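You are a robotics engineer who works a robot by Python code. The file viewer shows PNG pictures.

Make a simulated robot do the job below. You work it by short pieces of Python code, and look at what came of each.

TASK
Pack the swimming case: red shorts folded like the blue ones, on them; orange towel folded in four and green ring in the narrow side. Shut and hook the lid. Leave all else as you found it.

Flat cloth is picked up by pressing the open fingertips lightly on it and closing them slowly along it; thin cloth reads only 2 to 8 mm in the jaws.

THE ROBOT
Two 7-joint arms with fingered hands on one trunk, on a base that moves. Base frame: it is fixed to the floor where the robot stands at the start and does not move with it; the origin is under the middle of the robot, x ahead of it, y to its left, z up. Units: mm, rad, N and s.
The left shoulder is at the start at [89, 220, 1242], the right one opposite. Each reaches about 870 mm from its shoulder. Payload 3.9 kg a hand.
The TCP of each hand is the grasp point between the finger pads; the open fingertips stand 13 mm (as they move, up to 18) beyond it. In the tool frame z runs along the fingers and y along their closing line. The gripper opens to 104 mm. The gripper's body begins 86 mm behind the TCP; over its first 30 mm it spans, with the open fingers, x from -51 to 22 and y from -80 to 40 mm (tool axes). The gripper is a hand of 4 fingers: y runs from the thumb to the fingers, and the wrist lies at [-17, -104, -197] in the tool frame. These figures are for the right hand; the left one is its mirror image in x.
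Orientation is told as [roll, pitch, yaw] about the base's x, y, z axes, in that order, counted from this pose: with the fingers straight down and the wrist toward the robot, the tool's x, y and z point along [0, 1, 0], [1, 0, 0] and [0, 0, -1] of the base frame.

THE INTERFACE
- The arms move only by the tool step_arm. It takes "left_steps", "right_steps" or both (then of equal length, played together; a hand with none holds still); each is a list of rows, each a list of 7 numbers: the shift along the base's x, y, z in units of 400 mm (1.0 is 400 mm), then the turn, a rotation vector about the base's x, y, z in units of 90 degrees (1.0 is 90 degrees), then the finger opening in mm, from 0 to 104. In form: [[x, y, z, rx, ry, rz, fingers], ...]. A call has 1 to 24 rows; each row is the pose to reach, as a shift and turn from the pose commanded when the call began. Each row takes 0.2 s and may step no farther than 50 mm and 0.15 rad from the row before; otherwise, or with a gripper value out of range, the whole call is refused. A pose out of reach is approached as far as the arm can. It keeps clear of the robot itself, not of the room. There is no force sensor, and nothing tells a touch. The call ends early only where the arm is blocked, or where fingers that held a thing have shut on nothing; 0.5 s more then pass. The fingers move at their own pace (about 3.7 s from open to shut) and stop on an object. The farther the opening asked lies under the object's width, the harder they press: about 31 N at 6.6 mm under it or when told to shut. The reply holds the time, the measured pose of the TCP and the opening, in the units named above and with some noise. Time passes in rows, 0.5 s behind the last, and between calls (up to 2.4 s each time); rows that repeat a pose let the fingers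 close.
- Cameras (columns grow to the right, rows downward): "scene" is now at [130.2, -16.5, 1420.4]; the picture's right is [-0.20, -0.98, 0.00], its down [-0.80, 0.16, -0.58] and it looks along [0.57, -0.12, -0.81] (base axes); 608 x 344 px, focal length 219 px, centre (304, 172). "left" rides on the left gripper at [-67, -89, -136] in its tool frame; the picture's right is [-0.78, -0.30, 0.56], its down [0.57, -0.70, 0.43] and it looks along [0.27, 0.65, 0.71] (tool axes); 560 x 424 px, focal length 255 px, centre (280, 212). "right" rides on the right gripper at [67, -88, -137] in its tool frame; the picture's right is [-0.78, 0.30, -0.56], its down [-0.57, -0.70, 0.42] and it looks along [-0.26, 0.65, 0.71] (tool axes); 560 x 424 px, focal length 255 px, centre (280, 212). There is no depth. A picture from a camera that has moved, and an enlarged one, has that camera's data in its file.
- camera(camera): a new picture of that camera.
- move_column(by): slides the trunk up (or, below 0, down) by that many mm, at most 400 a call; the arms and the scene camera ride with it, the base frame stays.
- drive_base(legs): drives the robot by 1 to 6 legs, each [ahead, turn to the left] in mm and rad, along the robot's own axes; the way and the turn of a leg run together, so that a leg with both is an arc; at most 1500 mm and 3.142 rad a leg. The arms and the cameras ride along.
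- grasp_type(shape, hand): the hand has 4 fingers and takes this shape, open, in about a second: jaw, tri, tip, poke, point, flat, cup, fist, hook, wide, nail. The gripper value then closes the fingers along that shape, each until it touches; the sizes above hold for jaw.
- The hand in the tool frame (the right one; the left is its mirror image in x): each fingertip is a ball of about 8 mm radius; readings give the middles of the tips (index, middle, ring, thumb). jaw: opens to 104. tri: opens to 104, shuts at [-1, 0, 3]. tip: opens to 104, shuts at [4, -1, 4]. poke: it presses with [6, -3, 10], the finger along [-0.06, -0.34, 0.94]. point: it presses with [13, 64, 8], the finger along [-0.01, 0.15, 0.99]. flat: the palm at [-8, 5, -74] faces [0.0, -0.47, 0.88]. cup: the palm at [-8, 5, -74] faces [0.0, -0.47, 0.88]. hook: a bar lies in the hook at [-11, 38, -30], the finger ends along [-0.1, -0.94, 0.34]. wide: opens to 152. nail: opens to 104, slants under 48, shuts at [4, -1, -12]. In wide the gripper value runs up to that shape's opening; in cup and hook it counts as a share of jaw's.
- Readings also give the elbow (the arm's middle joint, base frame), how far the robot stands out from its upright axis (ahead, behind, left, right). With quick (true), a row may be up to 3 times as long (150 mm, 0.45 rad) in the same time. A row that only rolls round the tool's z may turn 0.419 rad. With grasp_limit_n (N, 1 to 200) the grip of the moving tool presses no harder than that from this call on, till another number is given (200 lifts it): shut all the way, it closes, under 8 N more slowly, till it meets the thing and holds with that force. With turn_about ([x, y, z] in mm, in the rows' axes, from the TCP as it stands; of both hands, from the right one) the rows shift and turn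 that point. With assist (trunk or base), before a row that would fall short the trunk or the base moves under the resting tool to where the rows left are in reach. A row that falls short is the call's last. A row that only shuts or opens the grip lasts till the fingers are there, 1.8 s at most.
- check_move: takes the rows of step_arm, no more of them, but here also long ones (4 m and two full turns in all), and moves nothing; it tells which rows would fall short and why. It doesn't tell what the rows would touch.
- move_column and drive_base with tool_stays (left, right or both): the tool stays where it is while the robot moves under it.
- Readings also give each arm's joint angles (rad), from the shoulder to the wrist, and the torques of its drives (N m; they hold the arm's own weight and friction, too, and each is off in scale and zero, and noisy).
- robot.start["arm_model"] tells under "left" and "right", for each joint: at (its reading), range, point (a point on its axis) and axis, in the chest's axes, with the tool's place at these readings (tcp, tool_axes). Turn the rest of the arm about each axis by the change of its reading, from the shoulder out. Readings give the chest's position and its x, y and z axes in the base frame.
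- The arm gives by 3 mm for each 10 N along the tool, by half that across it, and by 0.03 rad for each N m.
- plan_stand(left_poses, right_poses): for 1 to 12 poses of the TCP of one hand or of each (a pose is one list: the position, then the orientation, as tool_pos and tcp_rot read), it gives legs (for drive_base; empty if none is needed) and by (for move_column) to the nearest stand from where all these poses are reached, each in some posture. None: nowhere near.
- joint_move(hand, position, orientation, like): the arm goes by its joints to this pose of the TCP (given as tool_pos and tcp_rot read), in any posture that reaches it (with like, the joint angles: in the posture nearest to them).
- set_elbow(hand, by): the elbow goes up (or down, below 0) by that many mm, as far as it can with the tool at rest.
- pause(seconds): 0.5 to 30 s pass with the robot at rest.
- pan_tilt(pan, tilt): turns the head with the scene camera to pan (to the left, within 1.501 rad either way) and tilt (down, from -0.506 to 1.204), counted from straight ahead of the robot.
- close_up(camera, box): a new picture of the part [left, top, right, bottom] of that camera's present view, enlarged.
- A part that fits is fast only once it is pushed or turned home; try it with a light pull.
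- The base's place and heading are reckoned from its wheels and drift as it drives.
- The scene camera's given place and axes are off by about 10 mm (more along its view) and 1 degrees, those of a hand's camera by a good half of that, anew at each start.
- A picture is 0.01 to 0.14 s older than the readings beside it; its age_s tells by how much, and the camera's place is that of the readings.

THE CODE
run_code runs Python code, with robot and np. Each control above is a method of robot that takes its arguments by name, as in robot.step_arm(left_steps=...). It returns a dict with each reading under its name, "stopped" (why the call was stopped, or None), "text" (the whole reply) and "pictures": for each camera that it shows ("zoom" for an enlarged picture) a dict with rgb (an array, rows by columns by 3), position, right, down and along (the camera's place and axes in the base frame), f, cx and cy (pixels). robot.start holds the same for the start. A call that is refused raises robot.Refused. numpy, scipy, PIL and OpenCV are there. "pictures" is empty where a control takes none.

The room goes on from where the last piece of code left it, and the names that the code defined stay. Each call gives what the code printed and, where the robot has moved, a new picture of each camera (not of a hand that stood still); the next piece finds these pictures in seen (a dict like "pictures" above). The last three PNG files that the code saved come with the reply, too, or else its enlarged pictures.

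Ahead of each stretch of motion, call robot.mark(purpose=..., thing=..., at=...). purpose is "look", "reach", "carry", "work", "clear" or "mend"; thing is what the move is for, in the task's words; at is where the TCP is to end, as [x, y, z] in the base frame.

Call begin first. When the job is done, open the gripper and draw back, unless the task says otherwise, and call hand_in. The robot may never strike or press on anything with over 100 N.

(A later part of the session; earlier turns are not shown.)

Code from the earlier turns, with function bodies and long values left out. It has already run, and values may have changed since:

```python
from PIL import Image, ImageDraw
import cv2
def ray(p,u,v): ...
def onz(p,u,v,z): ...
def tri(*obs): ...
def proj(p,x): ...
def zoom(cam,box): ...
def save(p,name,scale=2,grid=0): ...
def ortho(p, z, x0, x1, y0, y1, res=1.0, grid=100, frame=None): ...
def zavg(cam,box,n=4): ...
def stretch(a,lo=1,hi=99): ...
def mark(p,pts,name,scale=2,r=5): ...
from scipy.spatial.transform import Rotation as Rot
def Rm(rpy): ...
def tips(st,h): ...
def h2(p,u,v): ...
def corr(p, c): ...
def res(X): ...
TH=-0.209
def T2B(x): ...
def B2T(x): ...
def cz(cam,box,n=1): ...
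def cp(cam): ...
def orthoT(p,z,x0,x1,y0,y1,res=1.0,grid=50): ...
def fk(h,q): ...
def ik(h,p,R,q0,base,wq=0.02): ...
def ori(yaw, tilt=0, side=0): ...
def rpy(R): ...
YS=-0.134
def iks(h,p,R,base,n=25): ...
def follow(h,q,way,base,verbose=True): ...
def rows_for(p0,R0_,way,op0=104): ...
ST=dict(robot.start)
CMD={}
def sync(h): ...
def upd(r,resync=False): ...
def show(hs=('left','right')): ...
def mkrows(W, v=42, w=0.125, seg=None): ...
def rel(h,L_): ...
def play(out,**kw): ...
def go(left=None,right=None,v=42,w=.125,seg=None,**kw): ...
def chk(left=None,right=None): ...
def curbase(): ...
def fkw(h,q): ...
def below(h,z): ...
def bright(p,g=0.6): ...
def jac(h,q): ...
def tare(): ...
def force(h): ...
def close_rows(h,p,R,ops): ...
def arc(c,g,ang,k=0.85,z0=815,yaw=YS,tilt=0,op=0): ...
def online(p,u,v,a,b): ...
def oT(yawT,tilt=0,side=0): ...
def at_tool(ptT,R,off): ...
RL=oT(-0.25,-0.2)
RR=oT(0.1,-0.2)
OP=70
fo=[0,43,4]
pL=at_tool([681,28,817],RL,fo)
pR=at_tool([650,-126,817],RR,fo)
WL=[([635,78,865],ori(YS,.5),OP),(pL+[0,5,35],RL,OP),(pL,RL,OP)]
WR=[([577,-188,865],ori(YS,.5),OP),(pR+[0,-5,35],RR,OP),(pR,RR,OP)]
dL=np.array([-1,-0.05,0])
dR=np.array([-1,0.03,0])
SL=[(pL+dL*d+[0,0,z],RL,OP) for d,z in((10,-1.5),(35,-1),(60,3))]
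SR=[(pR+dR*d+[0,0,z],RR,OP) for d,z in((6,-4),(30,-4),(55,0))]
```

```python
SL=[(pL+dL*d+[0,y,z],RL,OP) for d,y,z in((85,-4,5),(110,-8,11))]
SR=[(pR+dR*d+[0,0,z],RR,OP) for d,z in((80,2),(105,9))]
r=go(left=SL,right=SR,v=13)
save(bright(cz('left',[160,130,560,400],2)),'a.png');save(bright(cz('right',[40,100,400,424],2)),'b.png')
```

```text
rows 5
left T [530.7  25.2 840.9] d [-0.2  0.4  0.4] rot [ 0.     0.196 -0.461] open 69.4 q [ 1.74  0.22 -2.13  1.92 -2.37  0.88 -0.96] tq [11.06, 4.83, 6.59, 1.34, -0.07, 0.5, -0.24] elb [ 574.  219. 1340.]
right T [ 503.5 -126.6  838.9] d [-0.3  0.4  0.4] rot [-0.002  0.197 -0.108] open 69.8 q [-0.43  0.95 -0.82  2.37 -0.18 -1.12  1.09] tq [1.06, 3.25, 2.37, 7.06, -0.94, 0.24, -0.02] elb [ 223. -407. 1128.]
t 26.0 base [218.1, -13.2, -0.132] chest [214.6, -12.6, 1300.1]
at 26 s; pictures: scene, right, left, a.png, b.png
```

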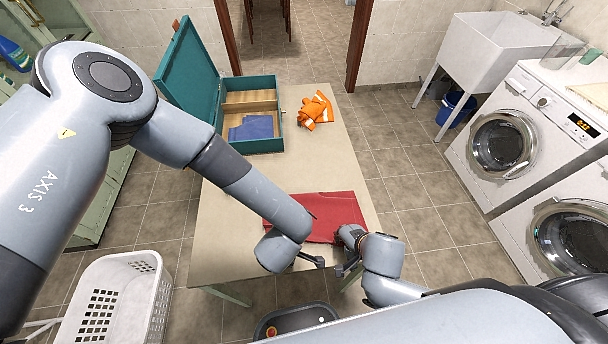

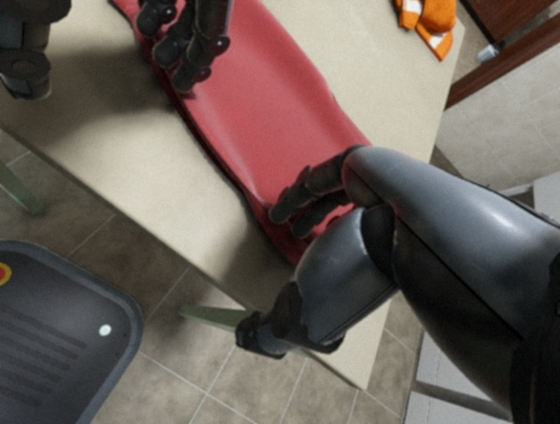

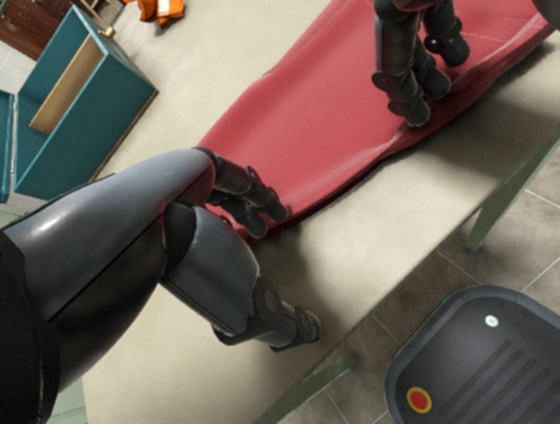

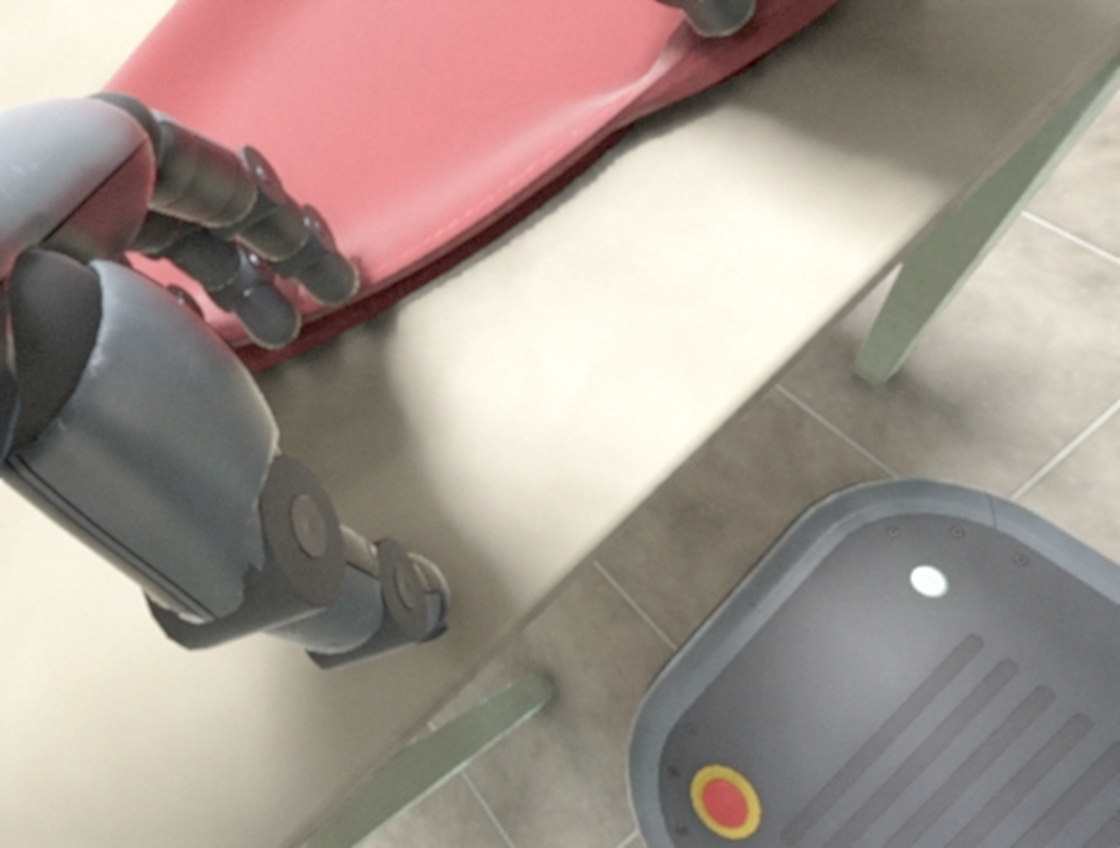

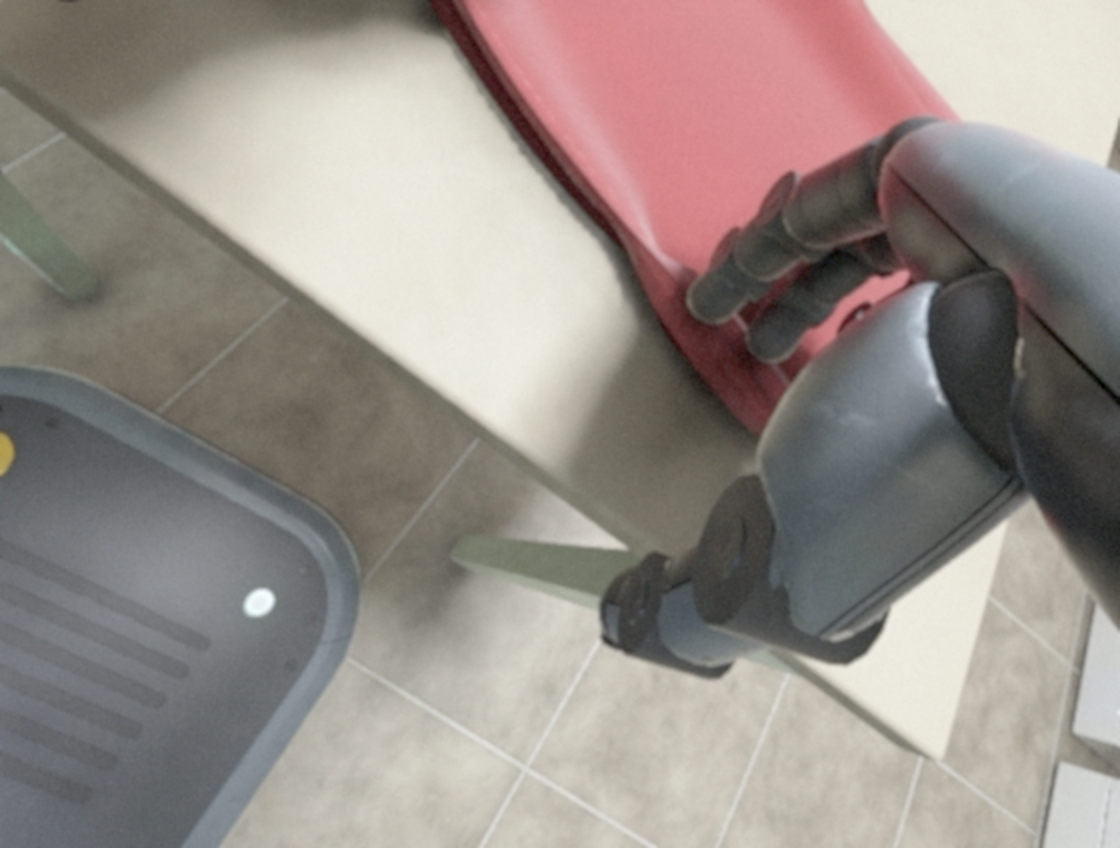

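```python
SL=[(pL+dL*130+[0,-5,12],RL,OP),([510,70,880],RL,OP),([590,200,930],oT(-.3,0),OP)]
SR=[(pR+dR*140+[0,0,7],RR,OP),([470,-150,880],RR,OP),([540,-260,930],oT(.1,0),OP)]
chk(left=SL,right=SR)
r=go(left=SL,right=SR,seg=[3,2,4])
orthoT(bright(cz('scene',[215,130,395,265],2)),808,450,900,-300,300,res=0.5).save('a.png')
```

```text
8 rows; right hand would fall short: row 3, 4, 5, 6, 7, 8 (row 3: joint 4 at its end (1 is at the shoulder); short by 7.0 mm and 0.0 rad; another posture of the arm reaches the last pose; with assist the robot looks for a place from which the rows are in reach)
left fingertips at the last pose, as now bent (base frame): [[650.0, 44.0, 926.0], [661.0, 63.0, 926.0], [672.0, 82.0, 929.0], [580.0, 95.0, 927.0]]
right fingertips at the last pose, as now bent (base frame): [[517.0, -360.0, 926.0], [516.0, -381.0, 926.0], [513.0, -403.0, 929.0], [430.0, -361.0, 927.0]]
rows 10
left T [509.8  70.1 879.8] d [ -80.2 -129.9  -50.2] rot [-0.001  0.197 -0.461] open 69.4 q [ 1.79  0.4  -2.13  2.17 -2.43  0.95 -0.94] tq [10.65, 3.76, 6.13, 1.84, 0.0, 0.46, -0.32] elb [ 573.  267. 1371.]
right T [ 469.1 -145.5  874. ] d [-70.9 114.5 -56. ] rot [-0.002  0.201 -0.11 ] open 69.8 q [-0.81  0.67 -0.59  2.51 -0.24 -1.12  0.7 ] tq [-3.06, 1.92, 0.73, 7.24, -1.03, 0.49, 0.05] elb [ 113. -344. 1134.]
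t 27.9 base [218.2, -13.2, -0.132] chest [214.7, -12.7, 1299.7]
at 28 s; pictures: scene, right, left, a.png
```

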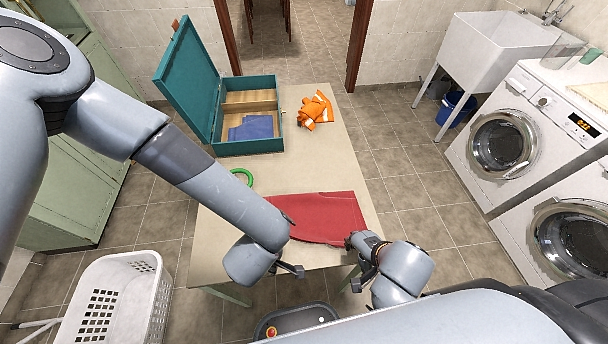

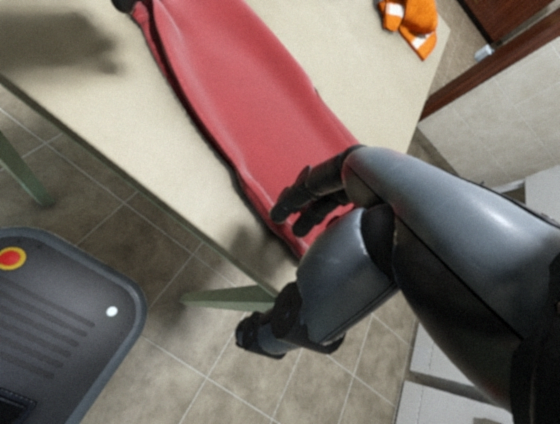

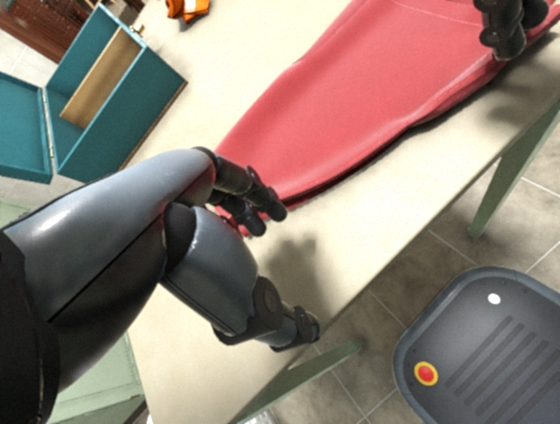

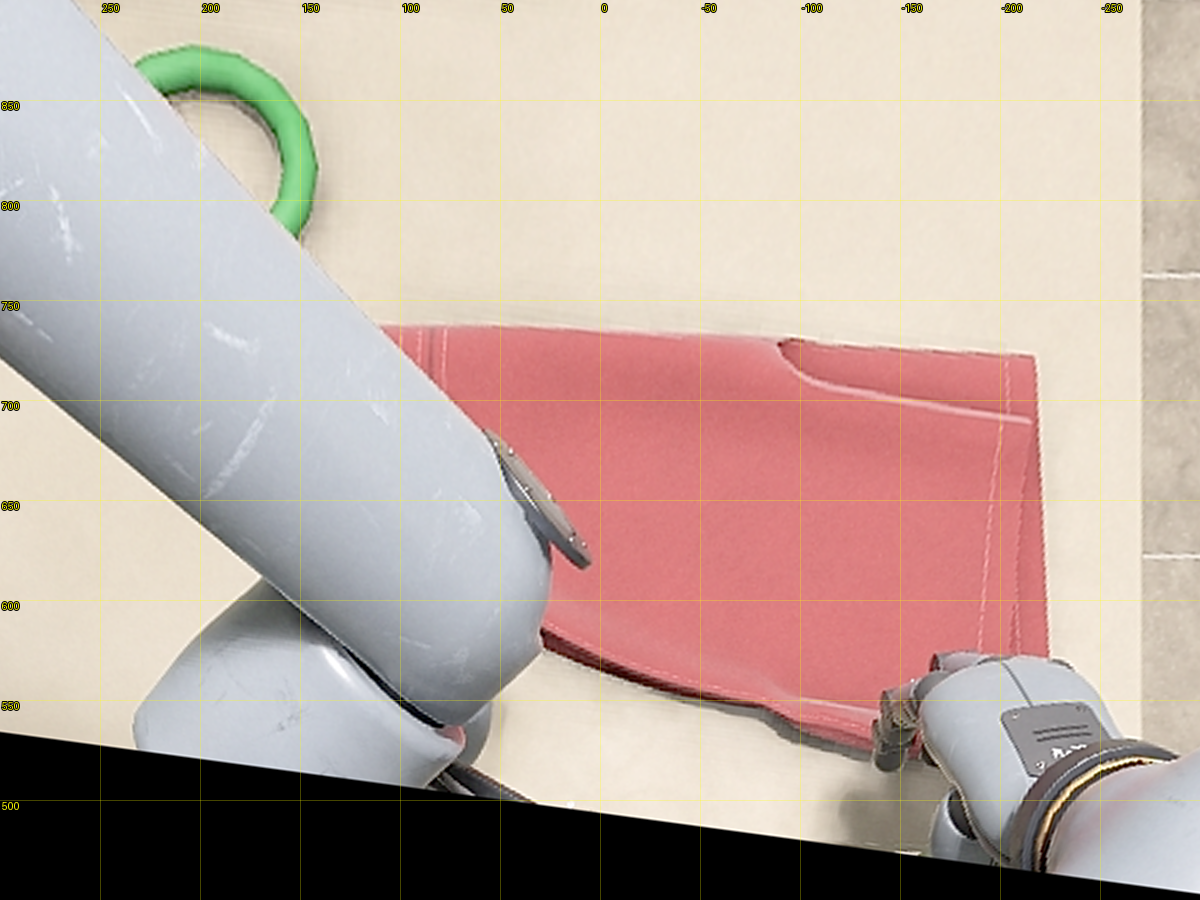

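```python
for h in('left','right'):sync(h)
def play(out,**kw):
    N=len(next(iter(out.values())));r=None
    for i in range(0,N,24):
        a={h+'_steps':rel(h,L_[i:i+24]) for h,L_ in out.items()}
        r=upd(robot.step_arm(**a,**kw));off=False
        for h,L_ in out.items():
            CMD[h]=list(L_[i:i+24][-1])
            if np.linalg.norm(np.array(ST[h+'_tool_pos'])-CMD[h][0])>14 or Rot.from_matrix(Rm(ST[h+'_tcp_rot'])@CMD[h][1].T).magnitude()>.1:off=True
        if off or r['stopped']:
            print('ENDED EARLY',r['text'])
            for h in out:sync(h)
            break
    return r
def chk(left=None,right=None,quiet=False):
    W={h:x for h,x in(('left',left),('right',right)) if x}
    out=mkrows(W);N=len(next(iter(out.values())))
    idx=np.unique(np.linspace(0,N-1,min(N,24)).round().astype(int))
    r=robot.check_move(**{h+'_steps':rel(h,[L_[i] for i in idx]) for h,L_ in out.items()})
    t=[l for l in r['text'].split('\n') if 'fingertips' not in l]
    ok='every row is in reach' in r['text']
    if not(ok and quiet):print(N,'rows;',t)
    return ok
def do(left=None,right=None,**kw):
    assert chk(left,right,True),'not in reach'
    return go(left,right,**kw)
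print(r['text'])
save(bright(cz('left',[240,0,560,260],2)),'a.png');save(bright(cz('right',[80,0,400,280],2)),'b.png')
```

```text
time_s: 27.9
left_tool_pos: [513.2, -37.2, 879.8]
left_tcp_rot: [-0.001, 0.197, -0.461]
left_opening: 69.4
left_shape: jaw
left_fingertips: [[-10.8, 42.1, 3.9], [10.7, 41.8, 3.6], [32.8, 43.5, 0.4], [0.3, -44.1, 2.8]]
left_joint angles: [1.791, 0.403, -2.128, 2.168, -2.429, 0.948, -0.941]
left_joint torques: [10.65, 3.76, 6.13, 1.84, 0.0, 0.46, -0.32]
left_elbow: [615.9, 142.1, 1370.8]
right_tool_pos: [428.7, -239.7, 874.0]
right_tcp_rot: [-0.002, 0.201, -0.11]
right_opening: 69.8
right_shape: jaw
right_fingertips: [[11.9, 42.8, 4.0], [-11.0, 42.6, 4.4], [-32.8, 43.1, 0.6], [-0.1, -44.7, 3.4]]
right_joint angles: [-0.813, 0.672, -0.586, 2.512, -0.237, -1.115, 0.696]
right_joint torques: [-3.06, 1.92, 0.73, 7.24, -1.03, 0.49, 0.05]
right_elbow: [38.9, -360.1, 1134.2]
right hand out of reach, approached as far as the arm can: row 5 (row 5: joint 4 at its end (1 is at the shoulder); short by 7.0 mm and 0.0 rad)
left joints allow a turn about the tool's z of: [2.618, -5.061]
right joints allow a turn about the tool's z of: [1.047, 0.0]
trunk travel left (down, up): [-753.0, 187.0]
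robot x, y, heading: [218.2, -13.2, -0.132]
stands out: [440.0, 240.0, 290.0, 440.0]
chest position: [214.7, -12.7, 1299.7]
chest axes: [[0.9912, -0.1326, 0.0], [0.1326, 0.9912, 0.0002], [0.0, -0.0002, 1.0]]
head pan, tilt: [-0.204, 0.948]
at 28 s; pictures: a.png, b.png
```

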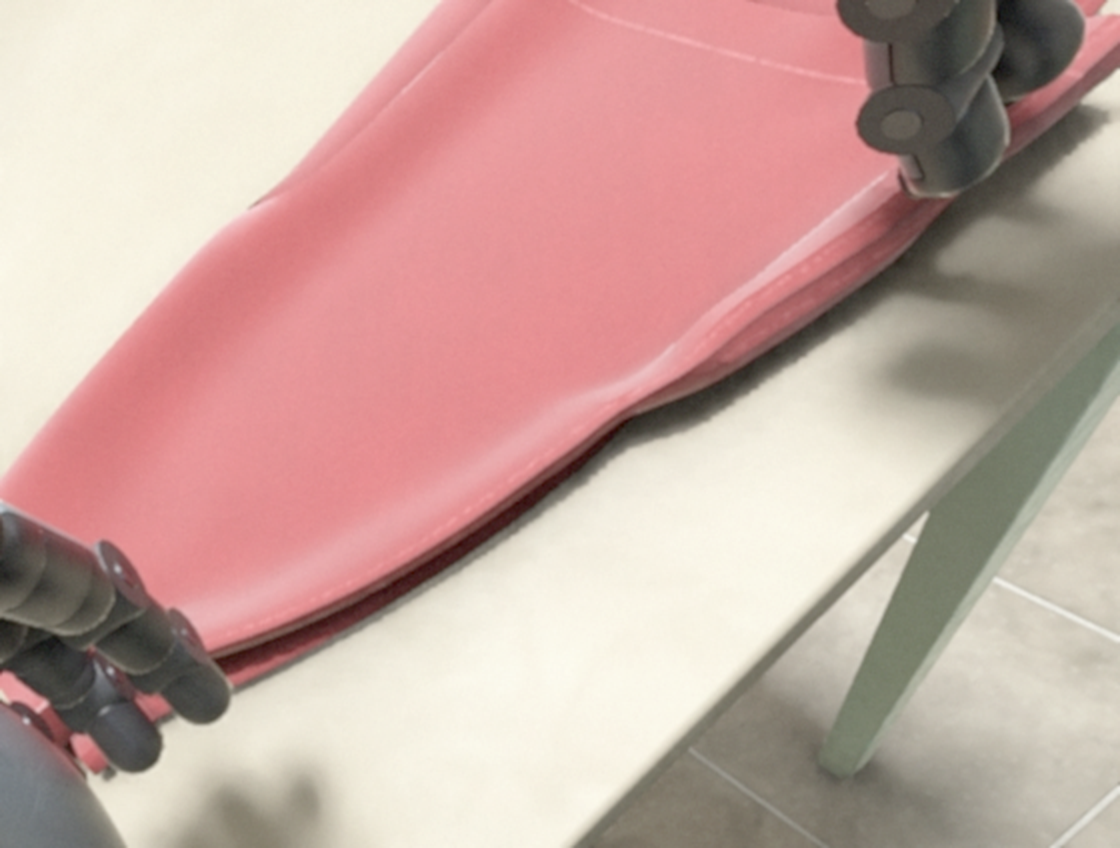

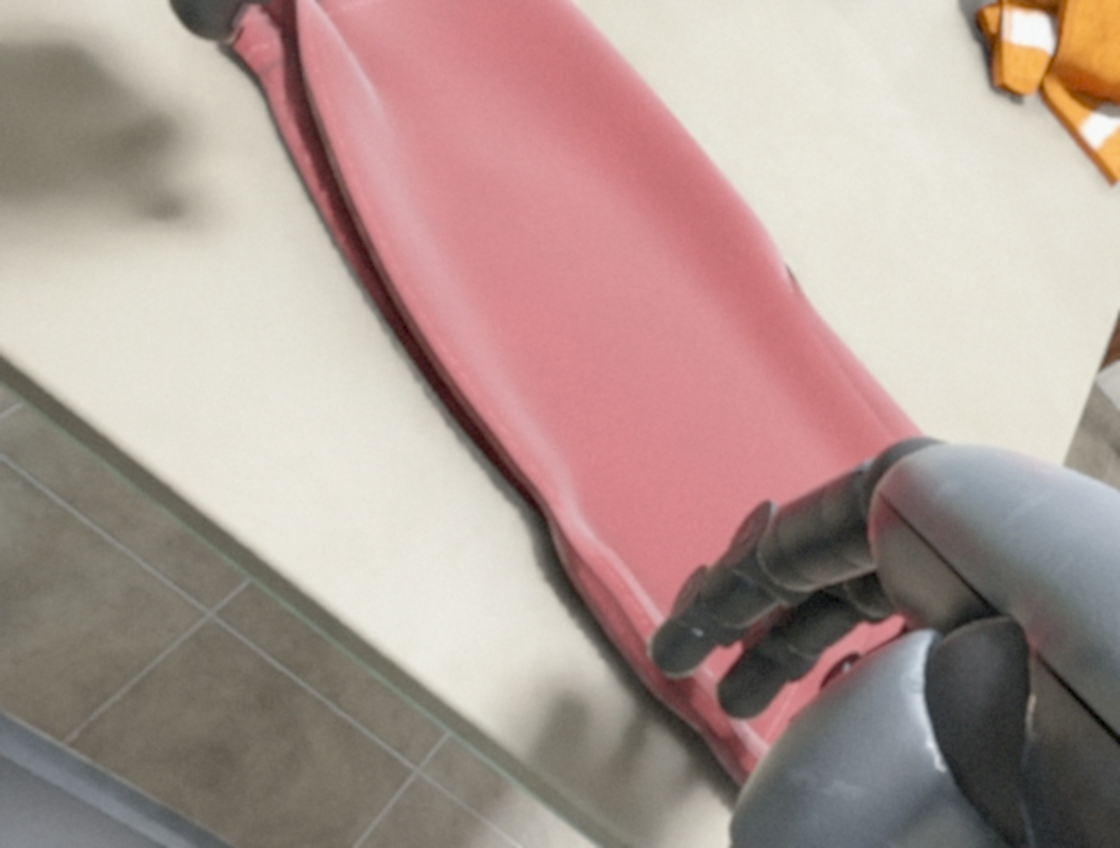

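```python
def rob2T(x):
    bx,by,bh=ST['robot x, y, heading'];return B2T(Rot.from_euler('z',bh).apply(x)+[bx,by,0])
hd=ST['robot x, y, heading'][2]
SL=[(rob2T([350,130,930]),ori(hd-.2,-.1),OP),(rob2T([430,330,970]),ori(hd,0),OP)]
SR=[(rob2T([330,-205,905]),ori(hd,-.1),OP),(rob2T([440,-200,970]),ori(hd,0),OP)]
robot.mark(purpose='clear',thing='red shorts',at=T2B(SR[-1][0]).tolist())
r=do(left=SL,right=SR)
orthoT(bright(cz('scene',[215,130,395,265],2)),808,450,900,-300,300,res=0.5).save('a.png')
```

```text
rows 10
left T [619.7 394.7 970.3] d [0.2 0.2 0.3] rot [ 0.002  0.007 -0.131] open 69.4 q [ 1.96  1.83 -2.5   2.17 -2.33  0.49 -2.01] tq [6.55, -2.65, 8.54, 1.04, 0.03, -0.08, -0.21] elb [ 300.  534. 1402.]
right T [ 670.8 -134.4  970.1] d [ 0.5 -1.1  0.1] rot [-0.004 -0.002 -0.128] open 69.8 q [-0.16  0.56 -0.43  2.38  0.07 -1.42  0.64] tq [5.56, 2.37, 3.61, 7.3, -1.02, 0.75, 0.02] elb [ 289. -330. 1049.]
t 30.4 base [218.1, -13.2, -0.132] chest [214.7, -13.1, 1299.9]
at 30 s; pictures: scene, right, left, a.png
```

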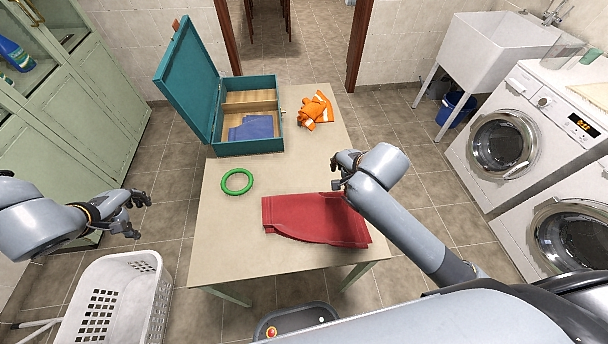

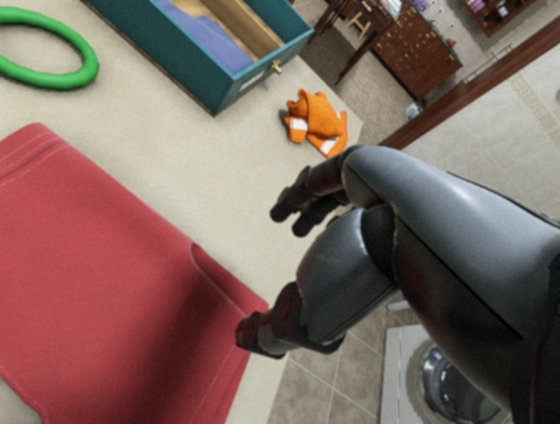

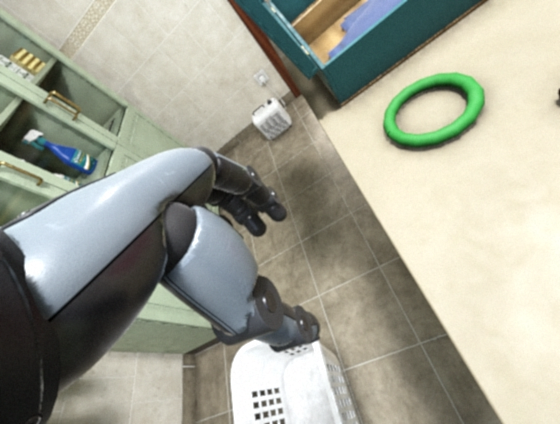

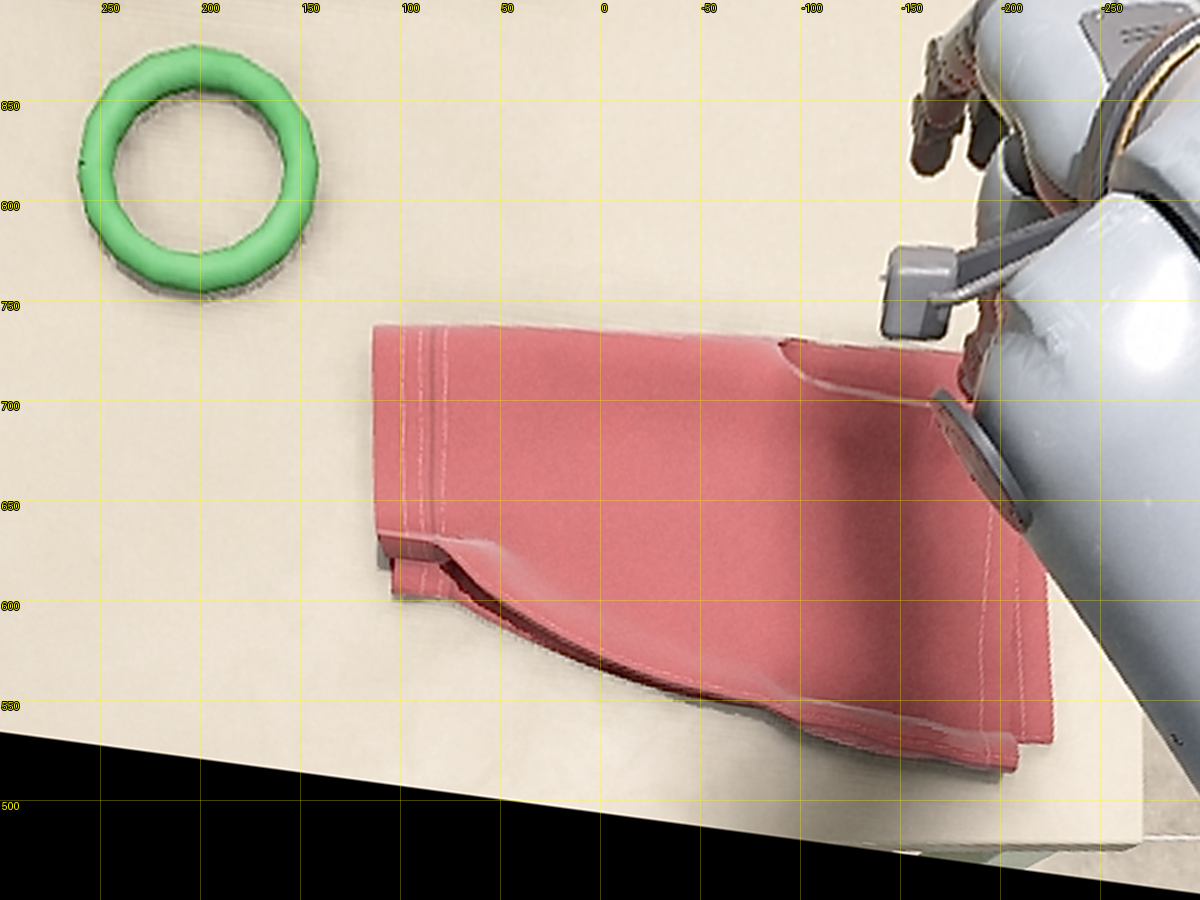

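```python
bx,by,bh=ST['robot x, y, heading'];bT=B2T([bx,by,0]);hT=bh-TH;print(bT,hT)
Rr_=340;wT=-548;uT=890
legs=[[0,float(-np.pi/2-hT)],[float(bT[1]-(wT+Rr_)),0],[float(Rr_*np.pi/2),float(np.pi/2)],[float(uT-bT[0]-Rr_),0],[0,float(np.pi/2)]]
print(legs)
robot.mark(purpose='reach',thing='red shorts',at=T2B([640,-72,812]).tolist())
r=upd(robot.drive_base(legs=legs),True);show();print(B2T(list(ST['robot x, y, heading'][:2])+[0]),ST['robot x, y, heading'][2]-TH)
```

```text
[216.093  32.339   0.   ] 0.07699999999999999
[[0, -1.6477963267948965], [240.33901962735962, 0], [534.0707511102648, 1.5707963267948966], [333.9073397601362, 0], [0, 1.5707963267948966]]
left T [ 540.8 -112.2  969.9] d [0. 0. 0.] rot [-0.001  0.002  1.401] open 69.4 q [ 1.95  1.83 -2.49  2.17 -2.35  0.49 -2.  ] tq [6.86, -2.68, 8.3, 0.75, 0.13, -0.06, -0.28] elb [ 388. -427. 1401.]
right T [1071.2  -83.   970. ] d [0. 0. 0.] rot [-0.003 -0.002  1.403] open 69.8 q [-0.16  0.56 -0.43  2.38  0.07 -1.42  0.64] tq [5.26, 2.77, 3.44, 6.98, -0.94, 0.67, 0.05] elb [1251. -473. 1049.]
t 45.9 base [754.8, -706.5, 1.393] chest [756.2, -705.7, 1299.8]
[ 884.961 -534.519    0.   ] 1.602
at 46 s; pictures: scene, right, left
```

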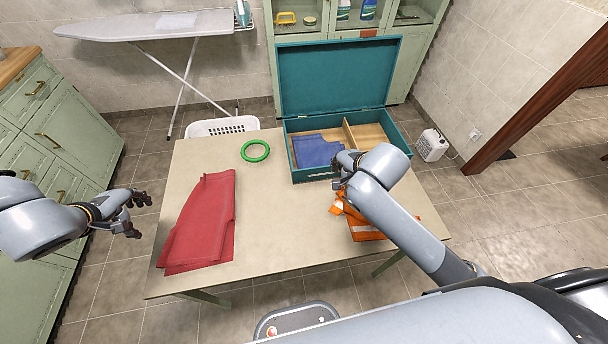

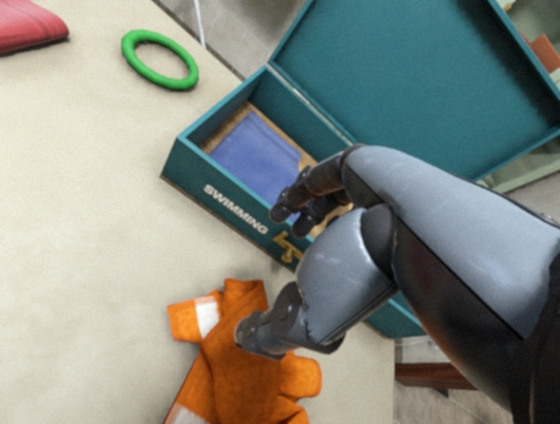

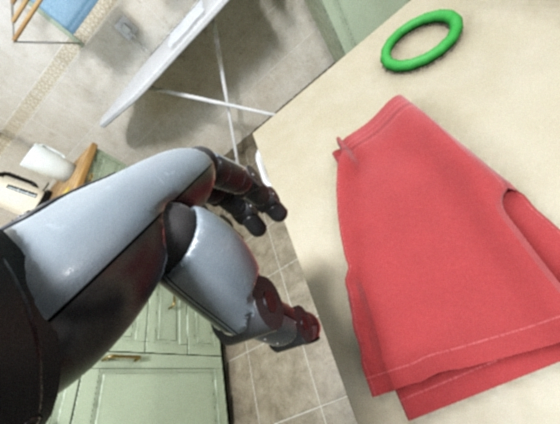

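```python
def plan(p,z,u0,u1,w0,w1,res=1.0,grid=50,g=0.75):
    # plan view as the robot sees it from the long side: right = +u, up = +w
    us=np.arange(u0,u1,res)+res/2;ws=np.arange(w1,w0,-res)-res/2
    Wv,Uv=np.meshgrid(ws,us,indexing='ij')
    W=T2B(np.stack([Uv,Wv,np.full_like(Uv,z)],-1))
    D=W-p['position'];zz=D@p['along']
    U=p['cx']+p['f']*(D@p['right'])/zz;V=p['cy']+p['f']*(D@p['down'])/zz;U[zz<=0]=-10
    im=Image.fromarray(cv2.remap(bright(p,g)['rgb'],(U-0.5).astype(np.float32),(V-0.5).astype(np.float32),cv2.INTER_CUBIC));d=ImageDraw.Draw(im,'RGBA')
    for x in np.arange(np.ceil(u0/grid)*grid,u1,grid):
        d.line([((x-u0)/res,0),((x-u0)/res,im.height)],fill=(0,0,255,50));d.text(((x-u0)/res+2,2),str(int(x)),fill=(255,255,0,255),stroke_width=1,stroke_fill='black')
    for y in np.arange(np.ceil(w0/grid)*grid,w1,grid):
        d.line([(0,(w1-y)/res),(im.width,(w1-y)/res)],fill=(0,0,255,50));d.text((2,(w1-y)/res),str(int(y)),fill=(255,255,0,255),stroke_width=1,stroke_fill='black')
    return im
def splan(z,u0,u1,w0,w1,res=.5,name='a.png',cam='scene',n=2,grid=50):
    p=cp(cam);c=np.array([proj(p,T2B([u,w,z])) for u in(u0,u1) for w in(w0,w1)])
    H,Wd=p['rgb'].shape[:2]
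    box=[max(0,c[:,0].min()),max(0,c[:,1].min()),min(Wd,c[:,0].max()),min(H,c[:,1].max())]
    q=cz(cam,[int(x) for x in box],n);plan(q,z,u0,u1,w0,w1,res,grid).save(name);return q
E0=splan(799,430,1480,-330,380,res=.8)
E1=cz('scene',[260,25,430,190],2);save(E1,'b.png')
E2=cz('scene',[270,110,380,190],2);save(E2,'c.png')
```

```text
at 46 s; pictures: a.png, b.png, c.png
```

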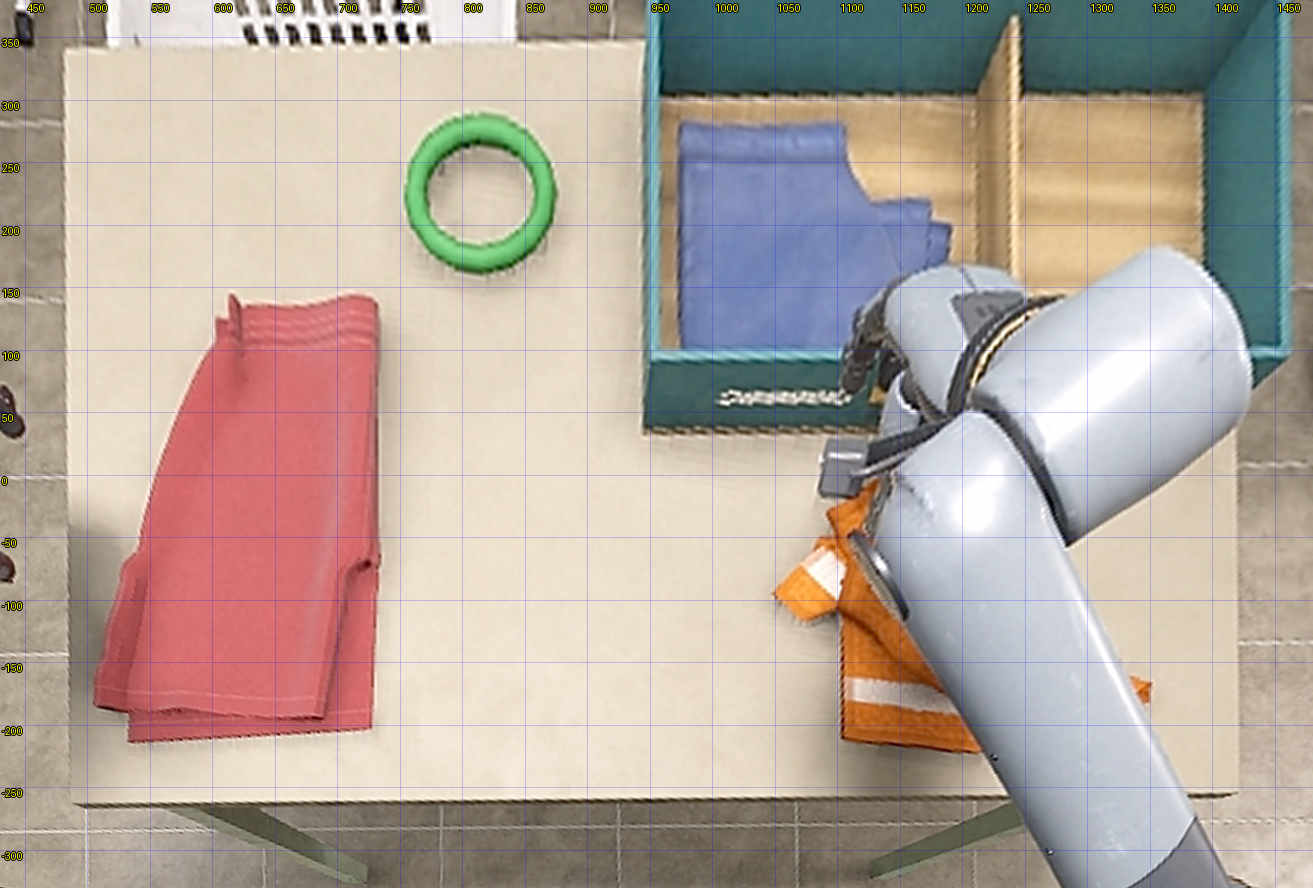

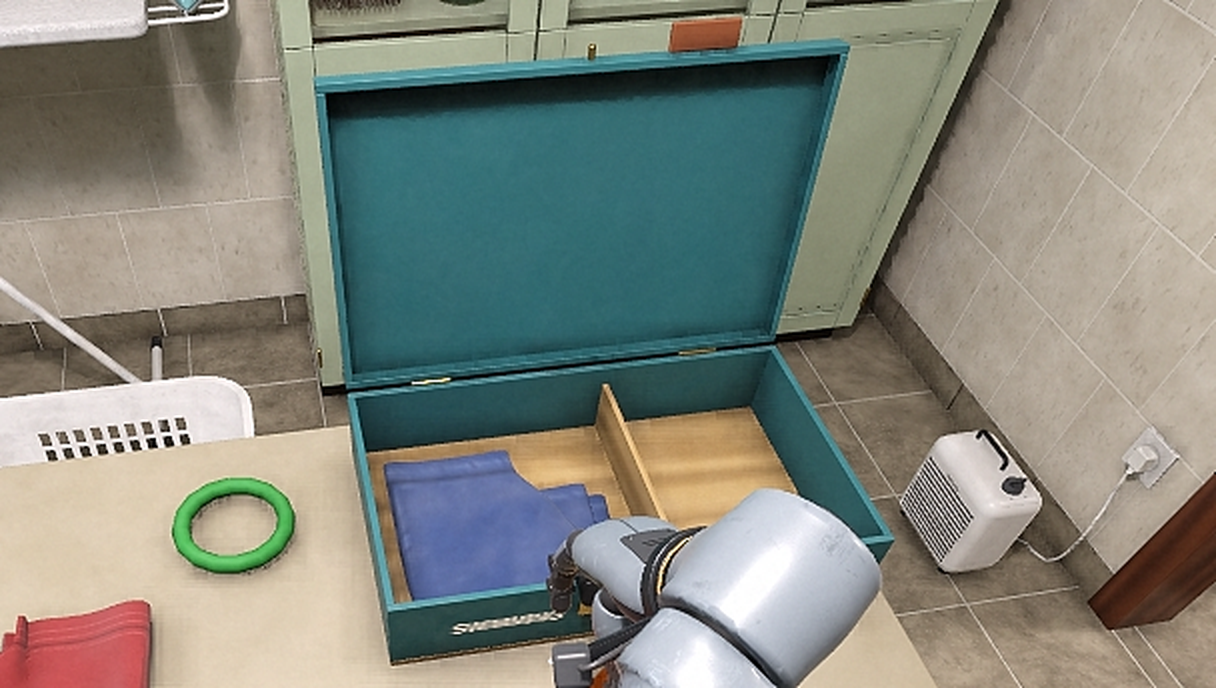

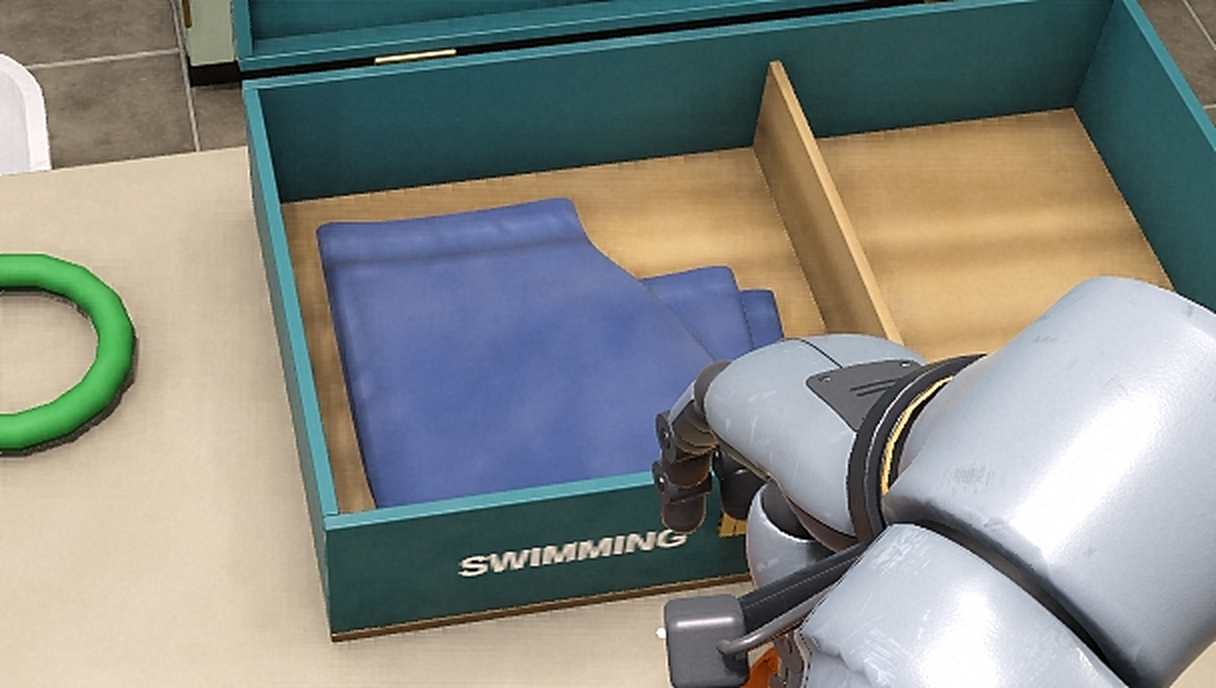

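```python
TH=-0.202;RT=Rot.from_euler('z',TH).as_matrix()
def oS(yaw=0,tilt=0,side=0): return oT(np.pi/2+yaw,tilt,side)
for n,uv,z in [('case FL bottom',(332,641),799),('case FL top',(325,516),882),('case BL top',(244,83),882),('floor BL',(282,203),806),('floor div',(753,148),806),('floor BR',(1074,109),806),('div top',(775,62),862),('blue waist L',(318,226),812),('blue waist R',(571,199),812),('blue hem',(729,266),810),('blue hem2',(773,290),810)]:
    print(n,B2T(onz(E2,uv[0]/2,uv[1]/2,z)).round())
print('case FR top',B2T(onz(E1,894/2,541/2,882)).round())
def profile(p,h,x=0,res=.3):
    P_=np.array(ST[h+'_tool_pos']);R=Rm(ST[h+'_tcp_rot'])
    ys=np.arange(-140,100,res);zs=np.arange(-200,30,res);Z,Y=np.meshgrid(zs,ys,indexing='ij')
    W=P_+np.stack([np.full_like(Y,x),Y,Z],-1)@R.T;D=W-p['position'];zz=D@p['along']
    U=p['cx']+p['f']*(D@p['right'])/zz;V=p['cy']+p['f']*(D@p['down'])/zz
    im=Image.fromarray(cv2.remap(bright(p)['rgb'],(U-.5).astype(np.float32),(V-.5).astype(np.float32),cv2.INTER_CUBIC));d=ImageDraw.Draw(im,'RGBA')
    for y in range(-140,100,20):d.line([((y+140)/res,0),((y+140)/res,im.height)],fill=(0,0,255,70));d.text(((y+140)/res,2),str(y),fill='yellow',stroke_width=1,stroke_fill='black')
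    for z in range(-200,30,20):d.line([(0,(z+200)/res),(im.width,(z+200)/res)],fill=(0,0,255,70));d.text((2,(z+200)/res),str(z),fill='yellow',stroke_width=1,stroke_fill='black')
    return im
profile(cz('scene',[0,160,170,270],2),'left').save('b.png')
splan(812,450,900,-260,200,res=.5)
G=[636,-58]
Wp=[([850,-70,950],oS(),56),([G[0],G[1],880],oS(),56),([G[0],G[1],812],oS(),56),([G[0],G[1],1090],oS(),0),([1080,250,1090],oS(),0),([1080,250,1000],oS(),0),([1080,100,835],oS(),0)]
chk(right=Wp)
```

```text
case FL bottom [944.  27. 799.]
case FL top [945.  33. 882.]
case BL top [946. 294. 882.]
floor BL [960. 288. 806.]
floor div [1210.  287.  806.]
floor BR [1389.  286.  806.]
div top [1213.  288.  862.]
blue waist L [975. 263. 812.]
blue waist R [1105.  260.  812.]
blue hem [1172.  203.  810.]
blue hem2 [1189.  183.  810.]
case FR top [1394.   24.  882.]
49 rows; ['every row is in reach']
at 46 s; pictures: scene, b.png, a.png
```

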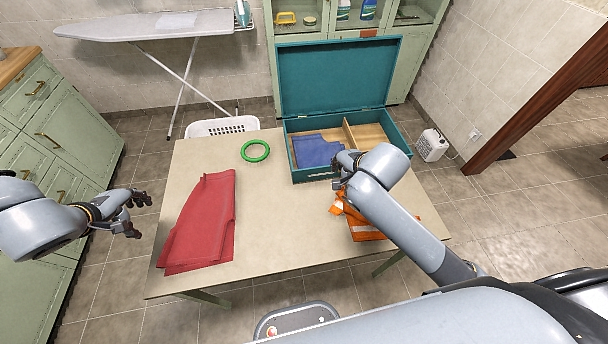

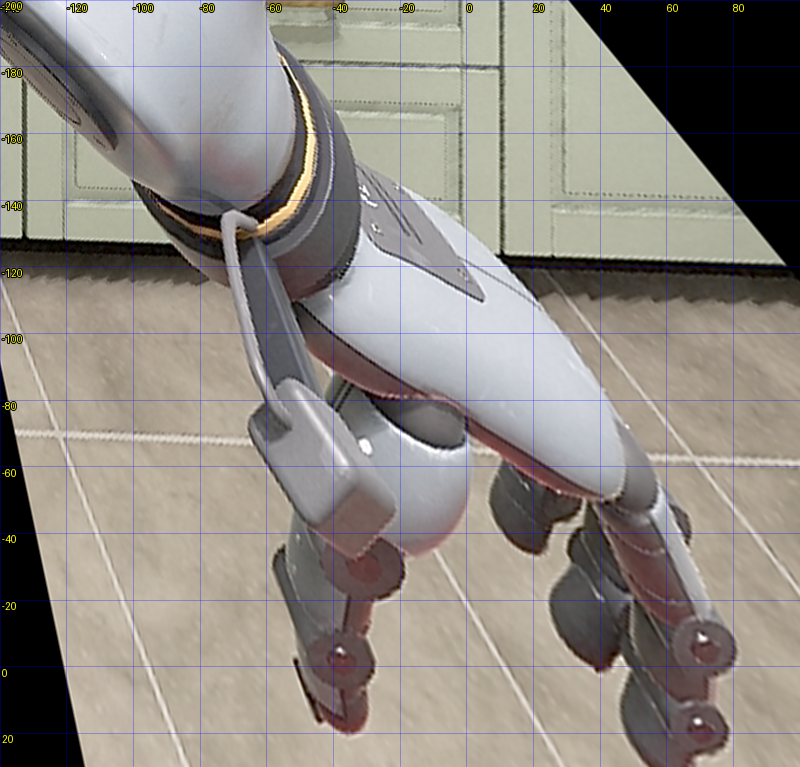

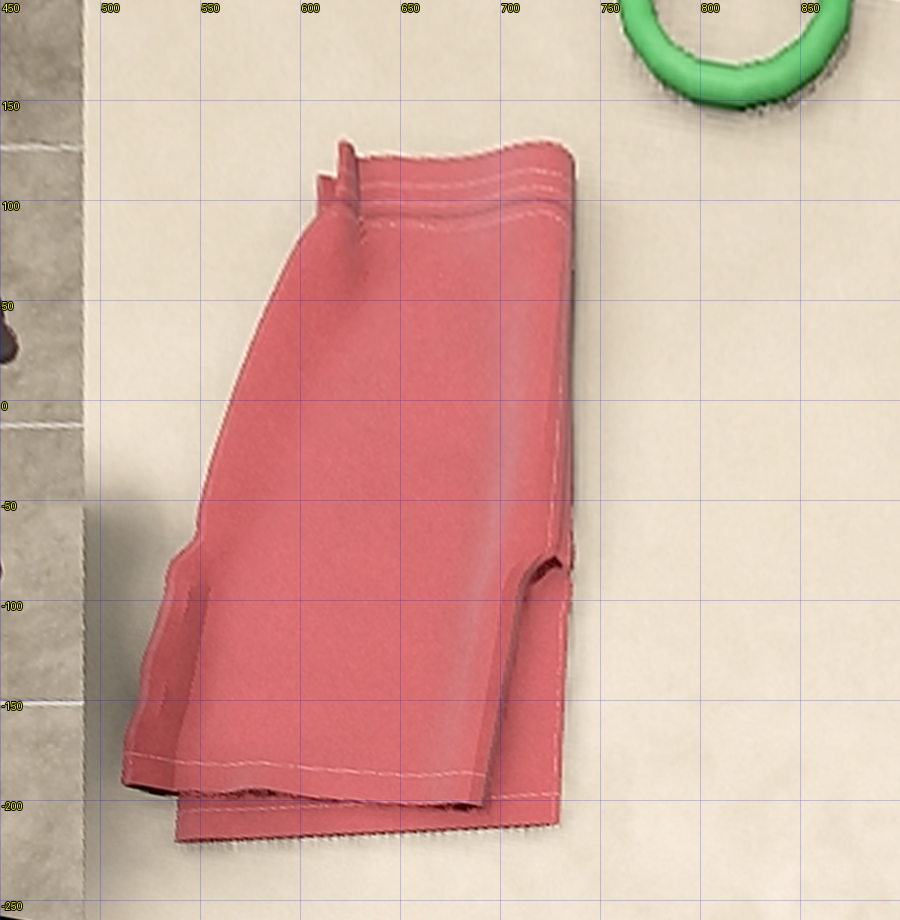

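```python
G=[640,-62]
robot.mark(purpose='reach',thing='red shorts',at=T2B(G+[810]).tolist())
r=do(right=[([850,-70,945],oS(),58),(G+[865],oS(),58),(G+[822],oS(),58)],seg=[5,6,3])
tare()
r=go(right=[(G+[808],oS(),58)],v=5)
print(force('right'),ST['right_fingertips'])
```

```text
rows 14
right T [639.7 -61.6 821.9] d [-0.3  0.4 -0.1] rot [-0.004 -0.003  1.372] open 57.4 q [ 0.97 -0.21 -1.62  0.95  0.33 -1.23  1.78] tq [12.92, -3.9, 5.31, 2.88, -1.19, -0.22, -0.02] elb [ 976. -254. 1129.]
t 49.1 base [754.8, -706.5, 1.393] chest [755.7, -705.6, 1299.8]
rows 3
right T [639.2 -61.7 814.4] d [-0.8  0.3  6.4] rot [ 0.    -0.009  1.374] open 57.7 q [ 1.03 -0.22 -1.72  0.92  0.42 -1.18  1.84] tq [7.29, -1.28, 2.35, 1.5, 0.79, 0.23, -0.16] elb [ 970. -251. 1139.]
t 50.1 base [754.8, -706.5, 1.393] chest [756.4, -707.6, 1300.3]
[ 1.3 -1.7 16.6] [[10.1, 36.1, 3.9], [-11.2, 37.3, 3.9], [-33.6, 36.7, 1.3], [-0.4, -37.5, 2.7]]
at 50 s; pictures: scene, right
```

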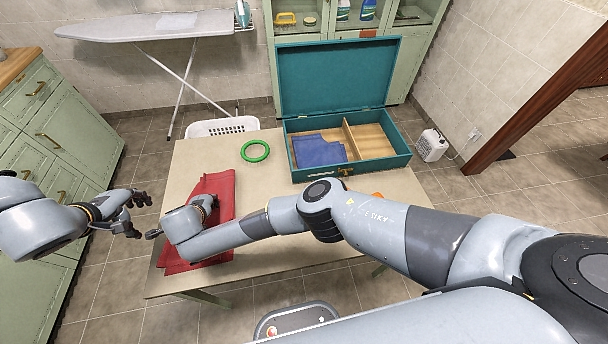

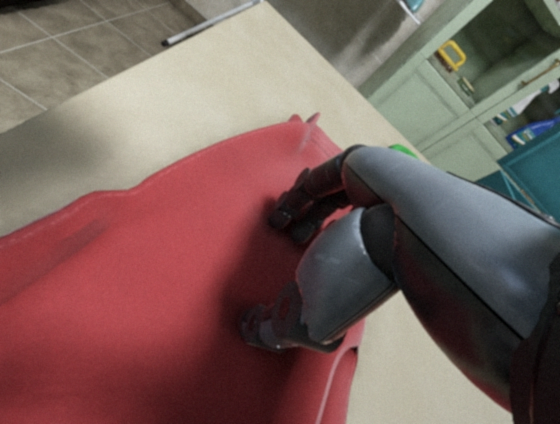

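```python
r=go(right=[(G+[811],oS(),o) for o in (58,46,34,22,10,0,0)])
print(force('right'),ST['right_fingertips'])
save(bright(cz('right',[60,100,420,380],2)),'a.png');save(bright(cz('scene',[130,150,280,290],2)),'b.png')
```

```text
rows 7
right T [639.4 -60.7 815. ] d [-0.6  1.3  4. ] rot [-0.002 -0.011  1.374] open 13.1 q [ 1.05 -0.21 -1.74  0.94  0.45 -1.18  1.86] tq [8.23, -3.01, 3.17, 2.35, 0.48, 0.18, -0.12] elb [ 970. -246. 1143.]
t 52.6 base [754.8, -706.5, 1.393] chest [756.3, -706.8, 1299.5]
[ 0.8 -0.  12.4] [[8.0, 14.3, 3.6], [-11.1, 14.5, 3.2], [-29.7, 10.4, 0.5], [2.0, -5.1, -0.3]]
at 53 s; pictures: scene, right, a.png, b.png
```

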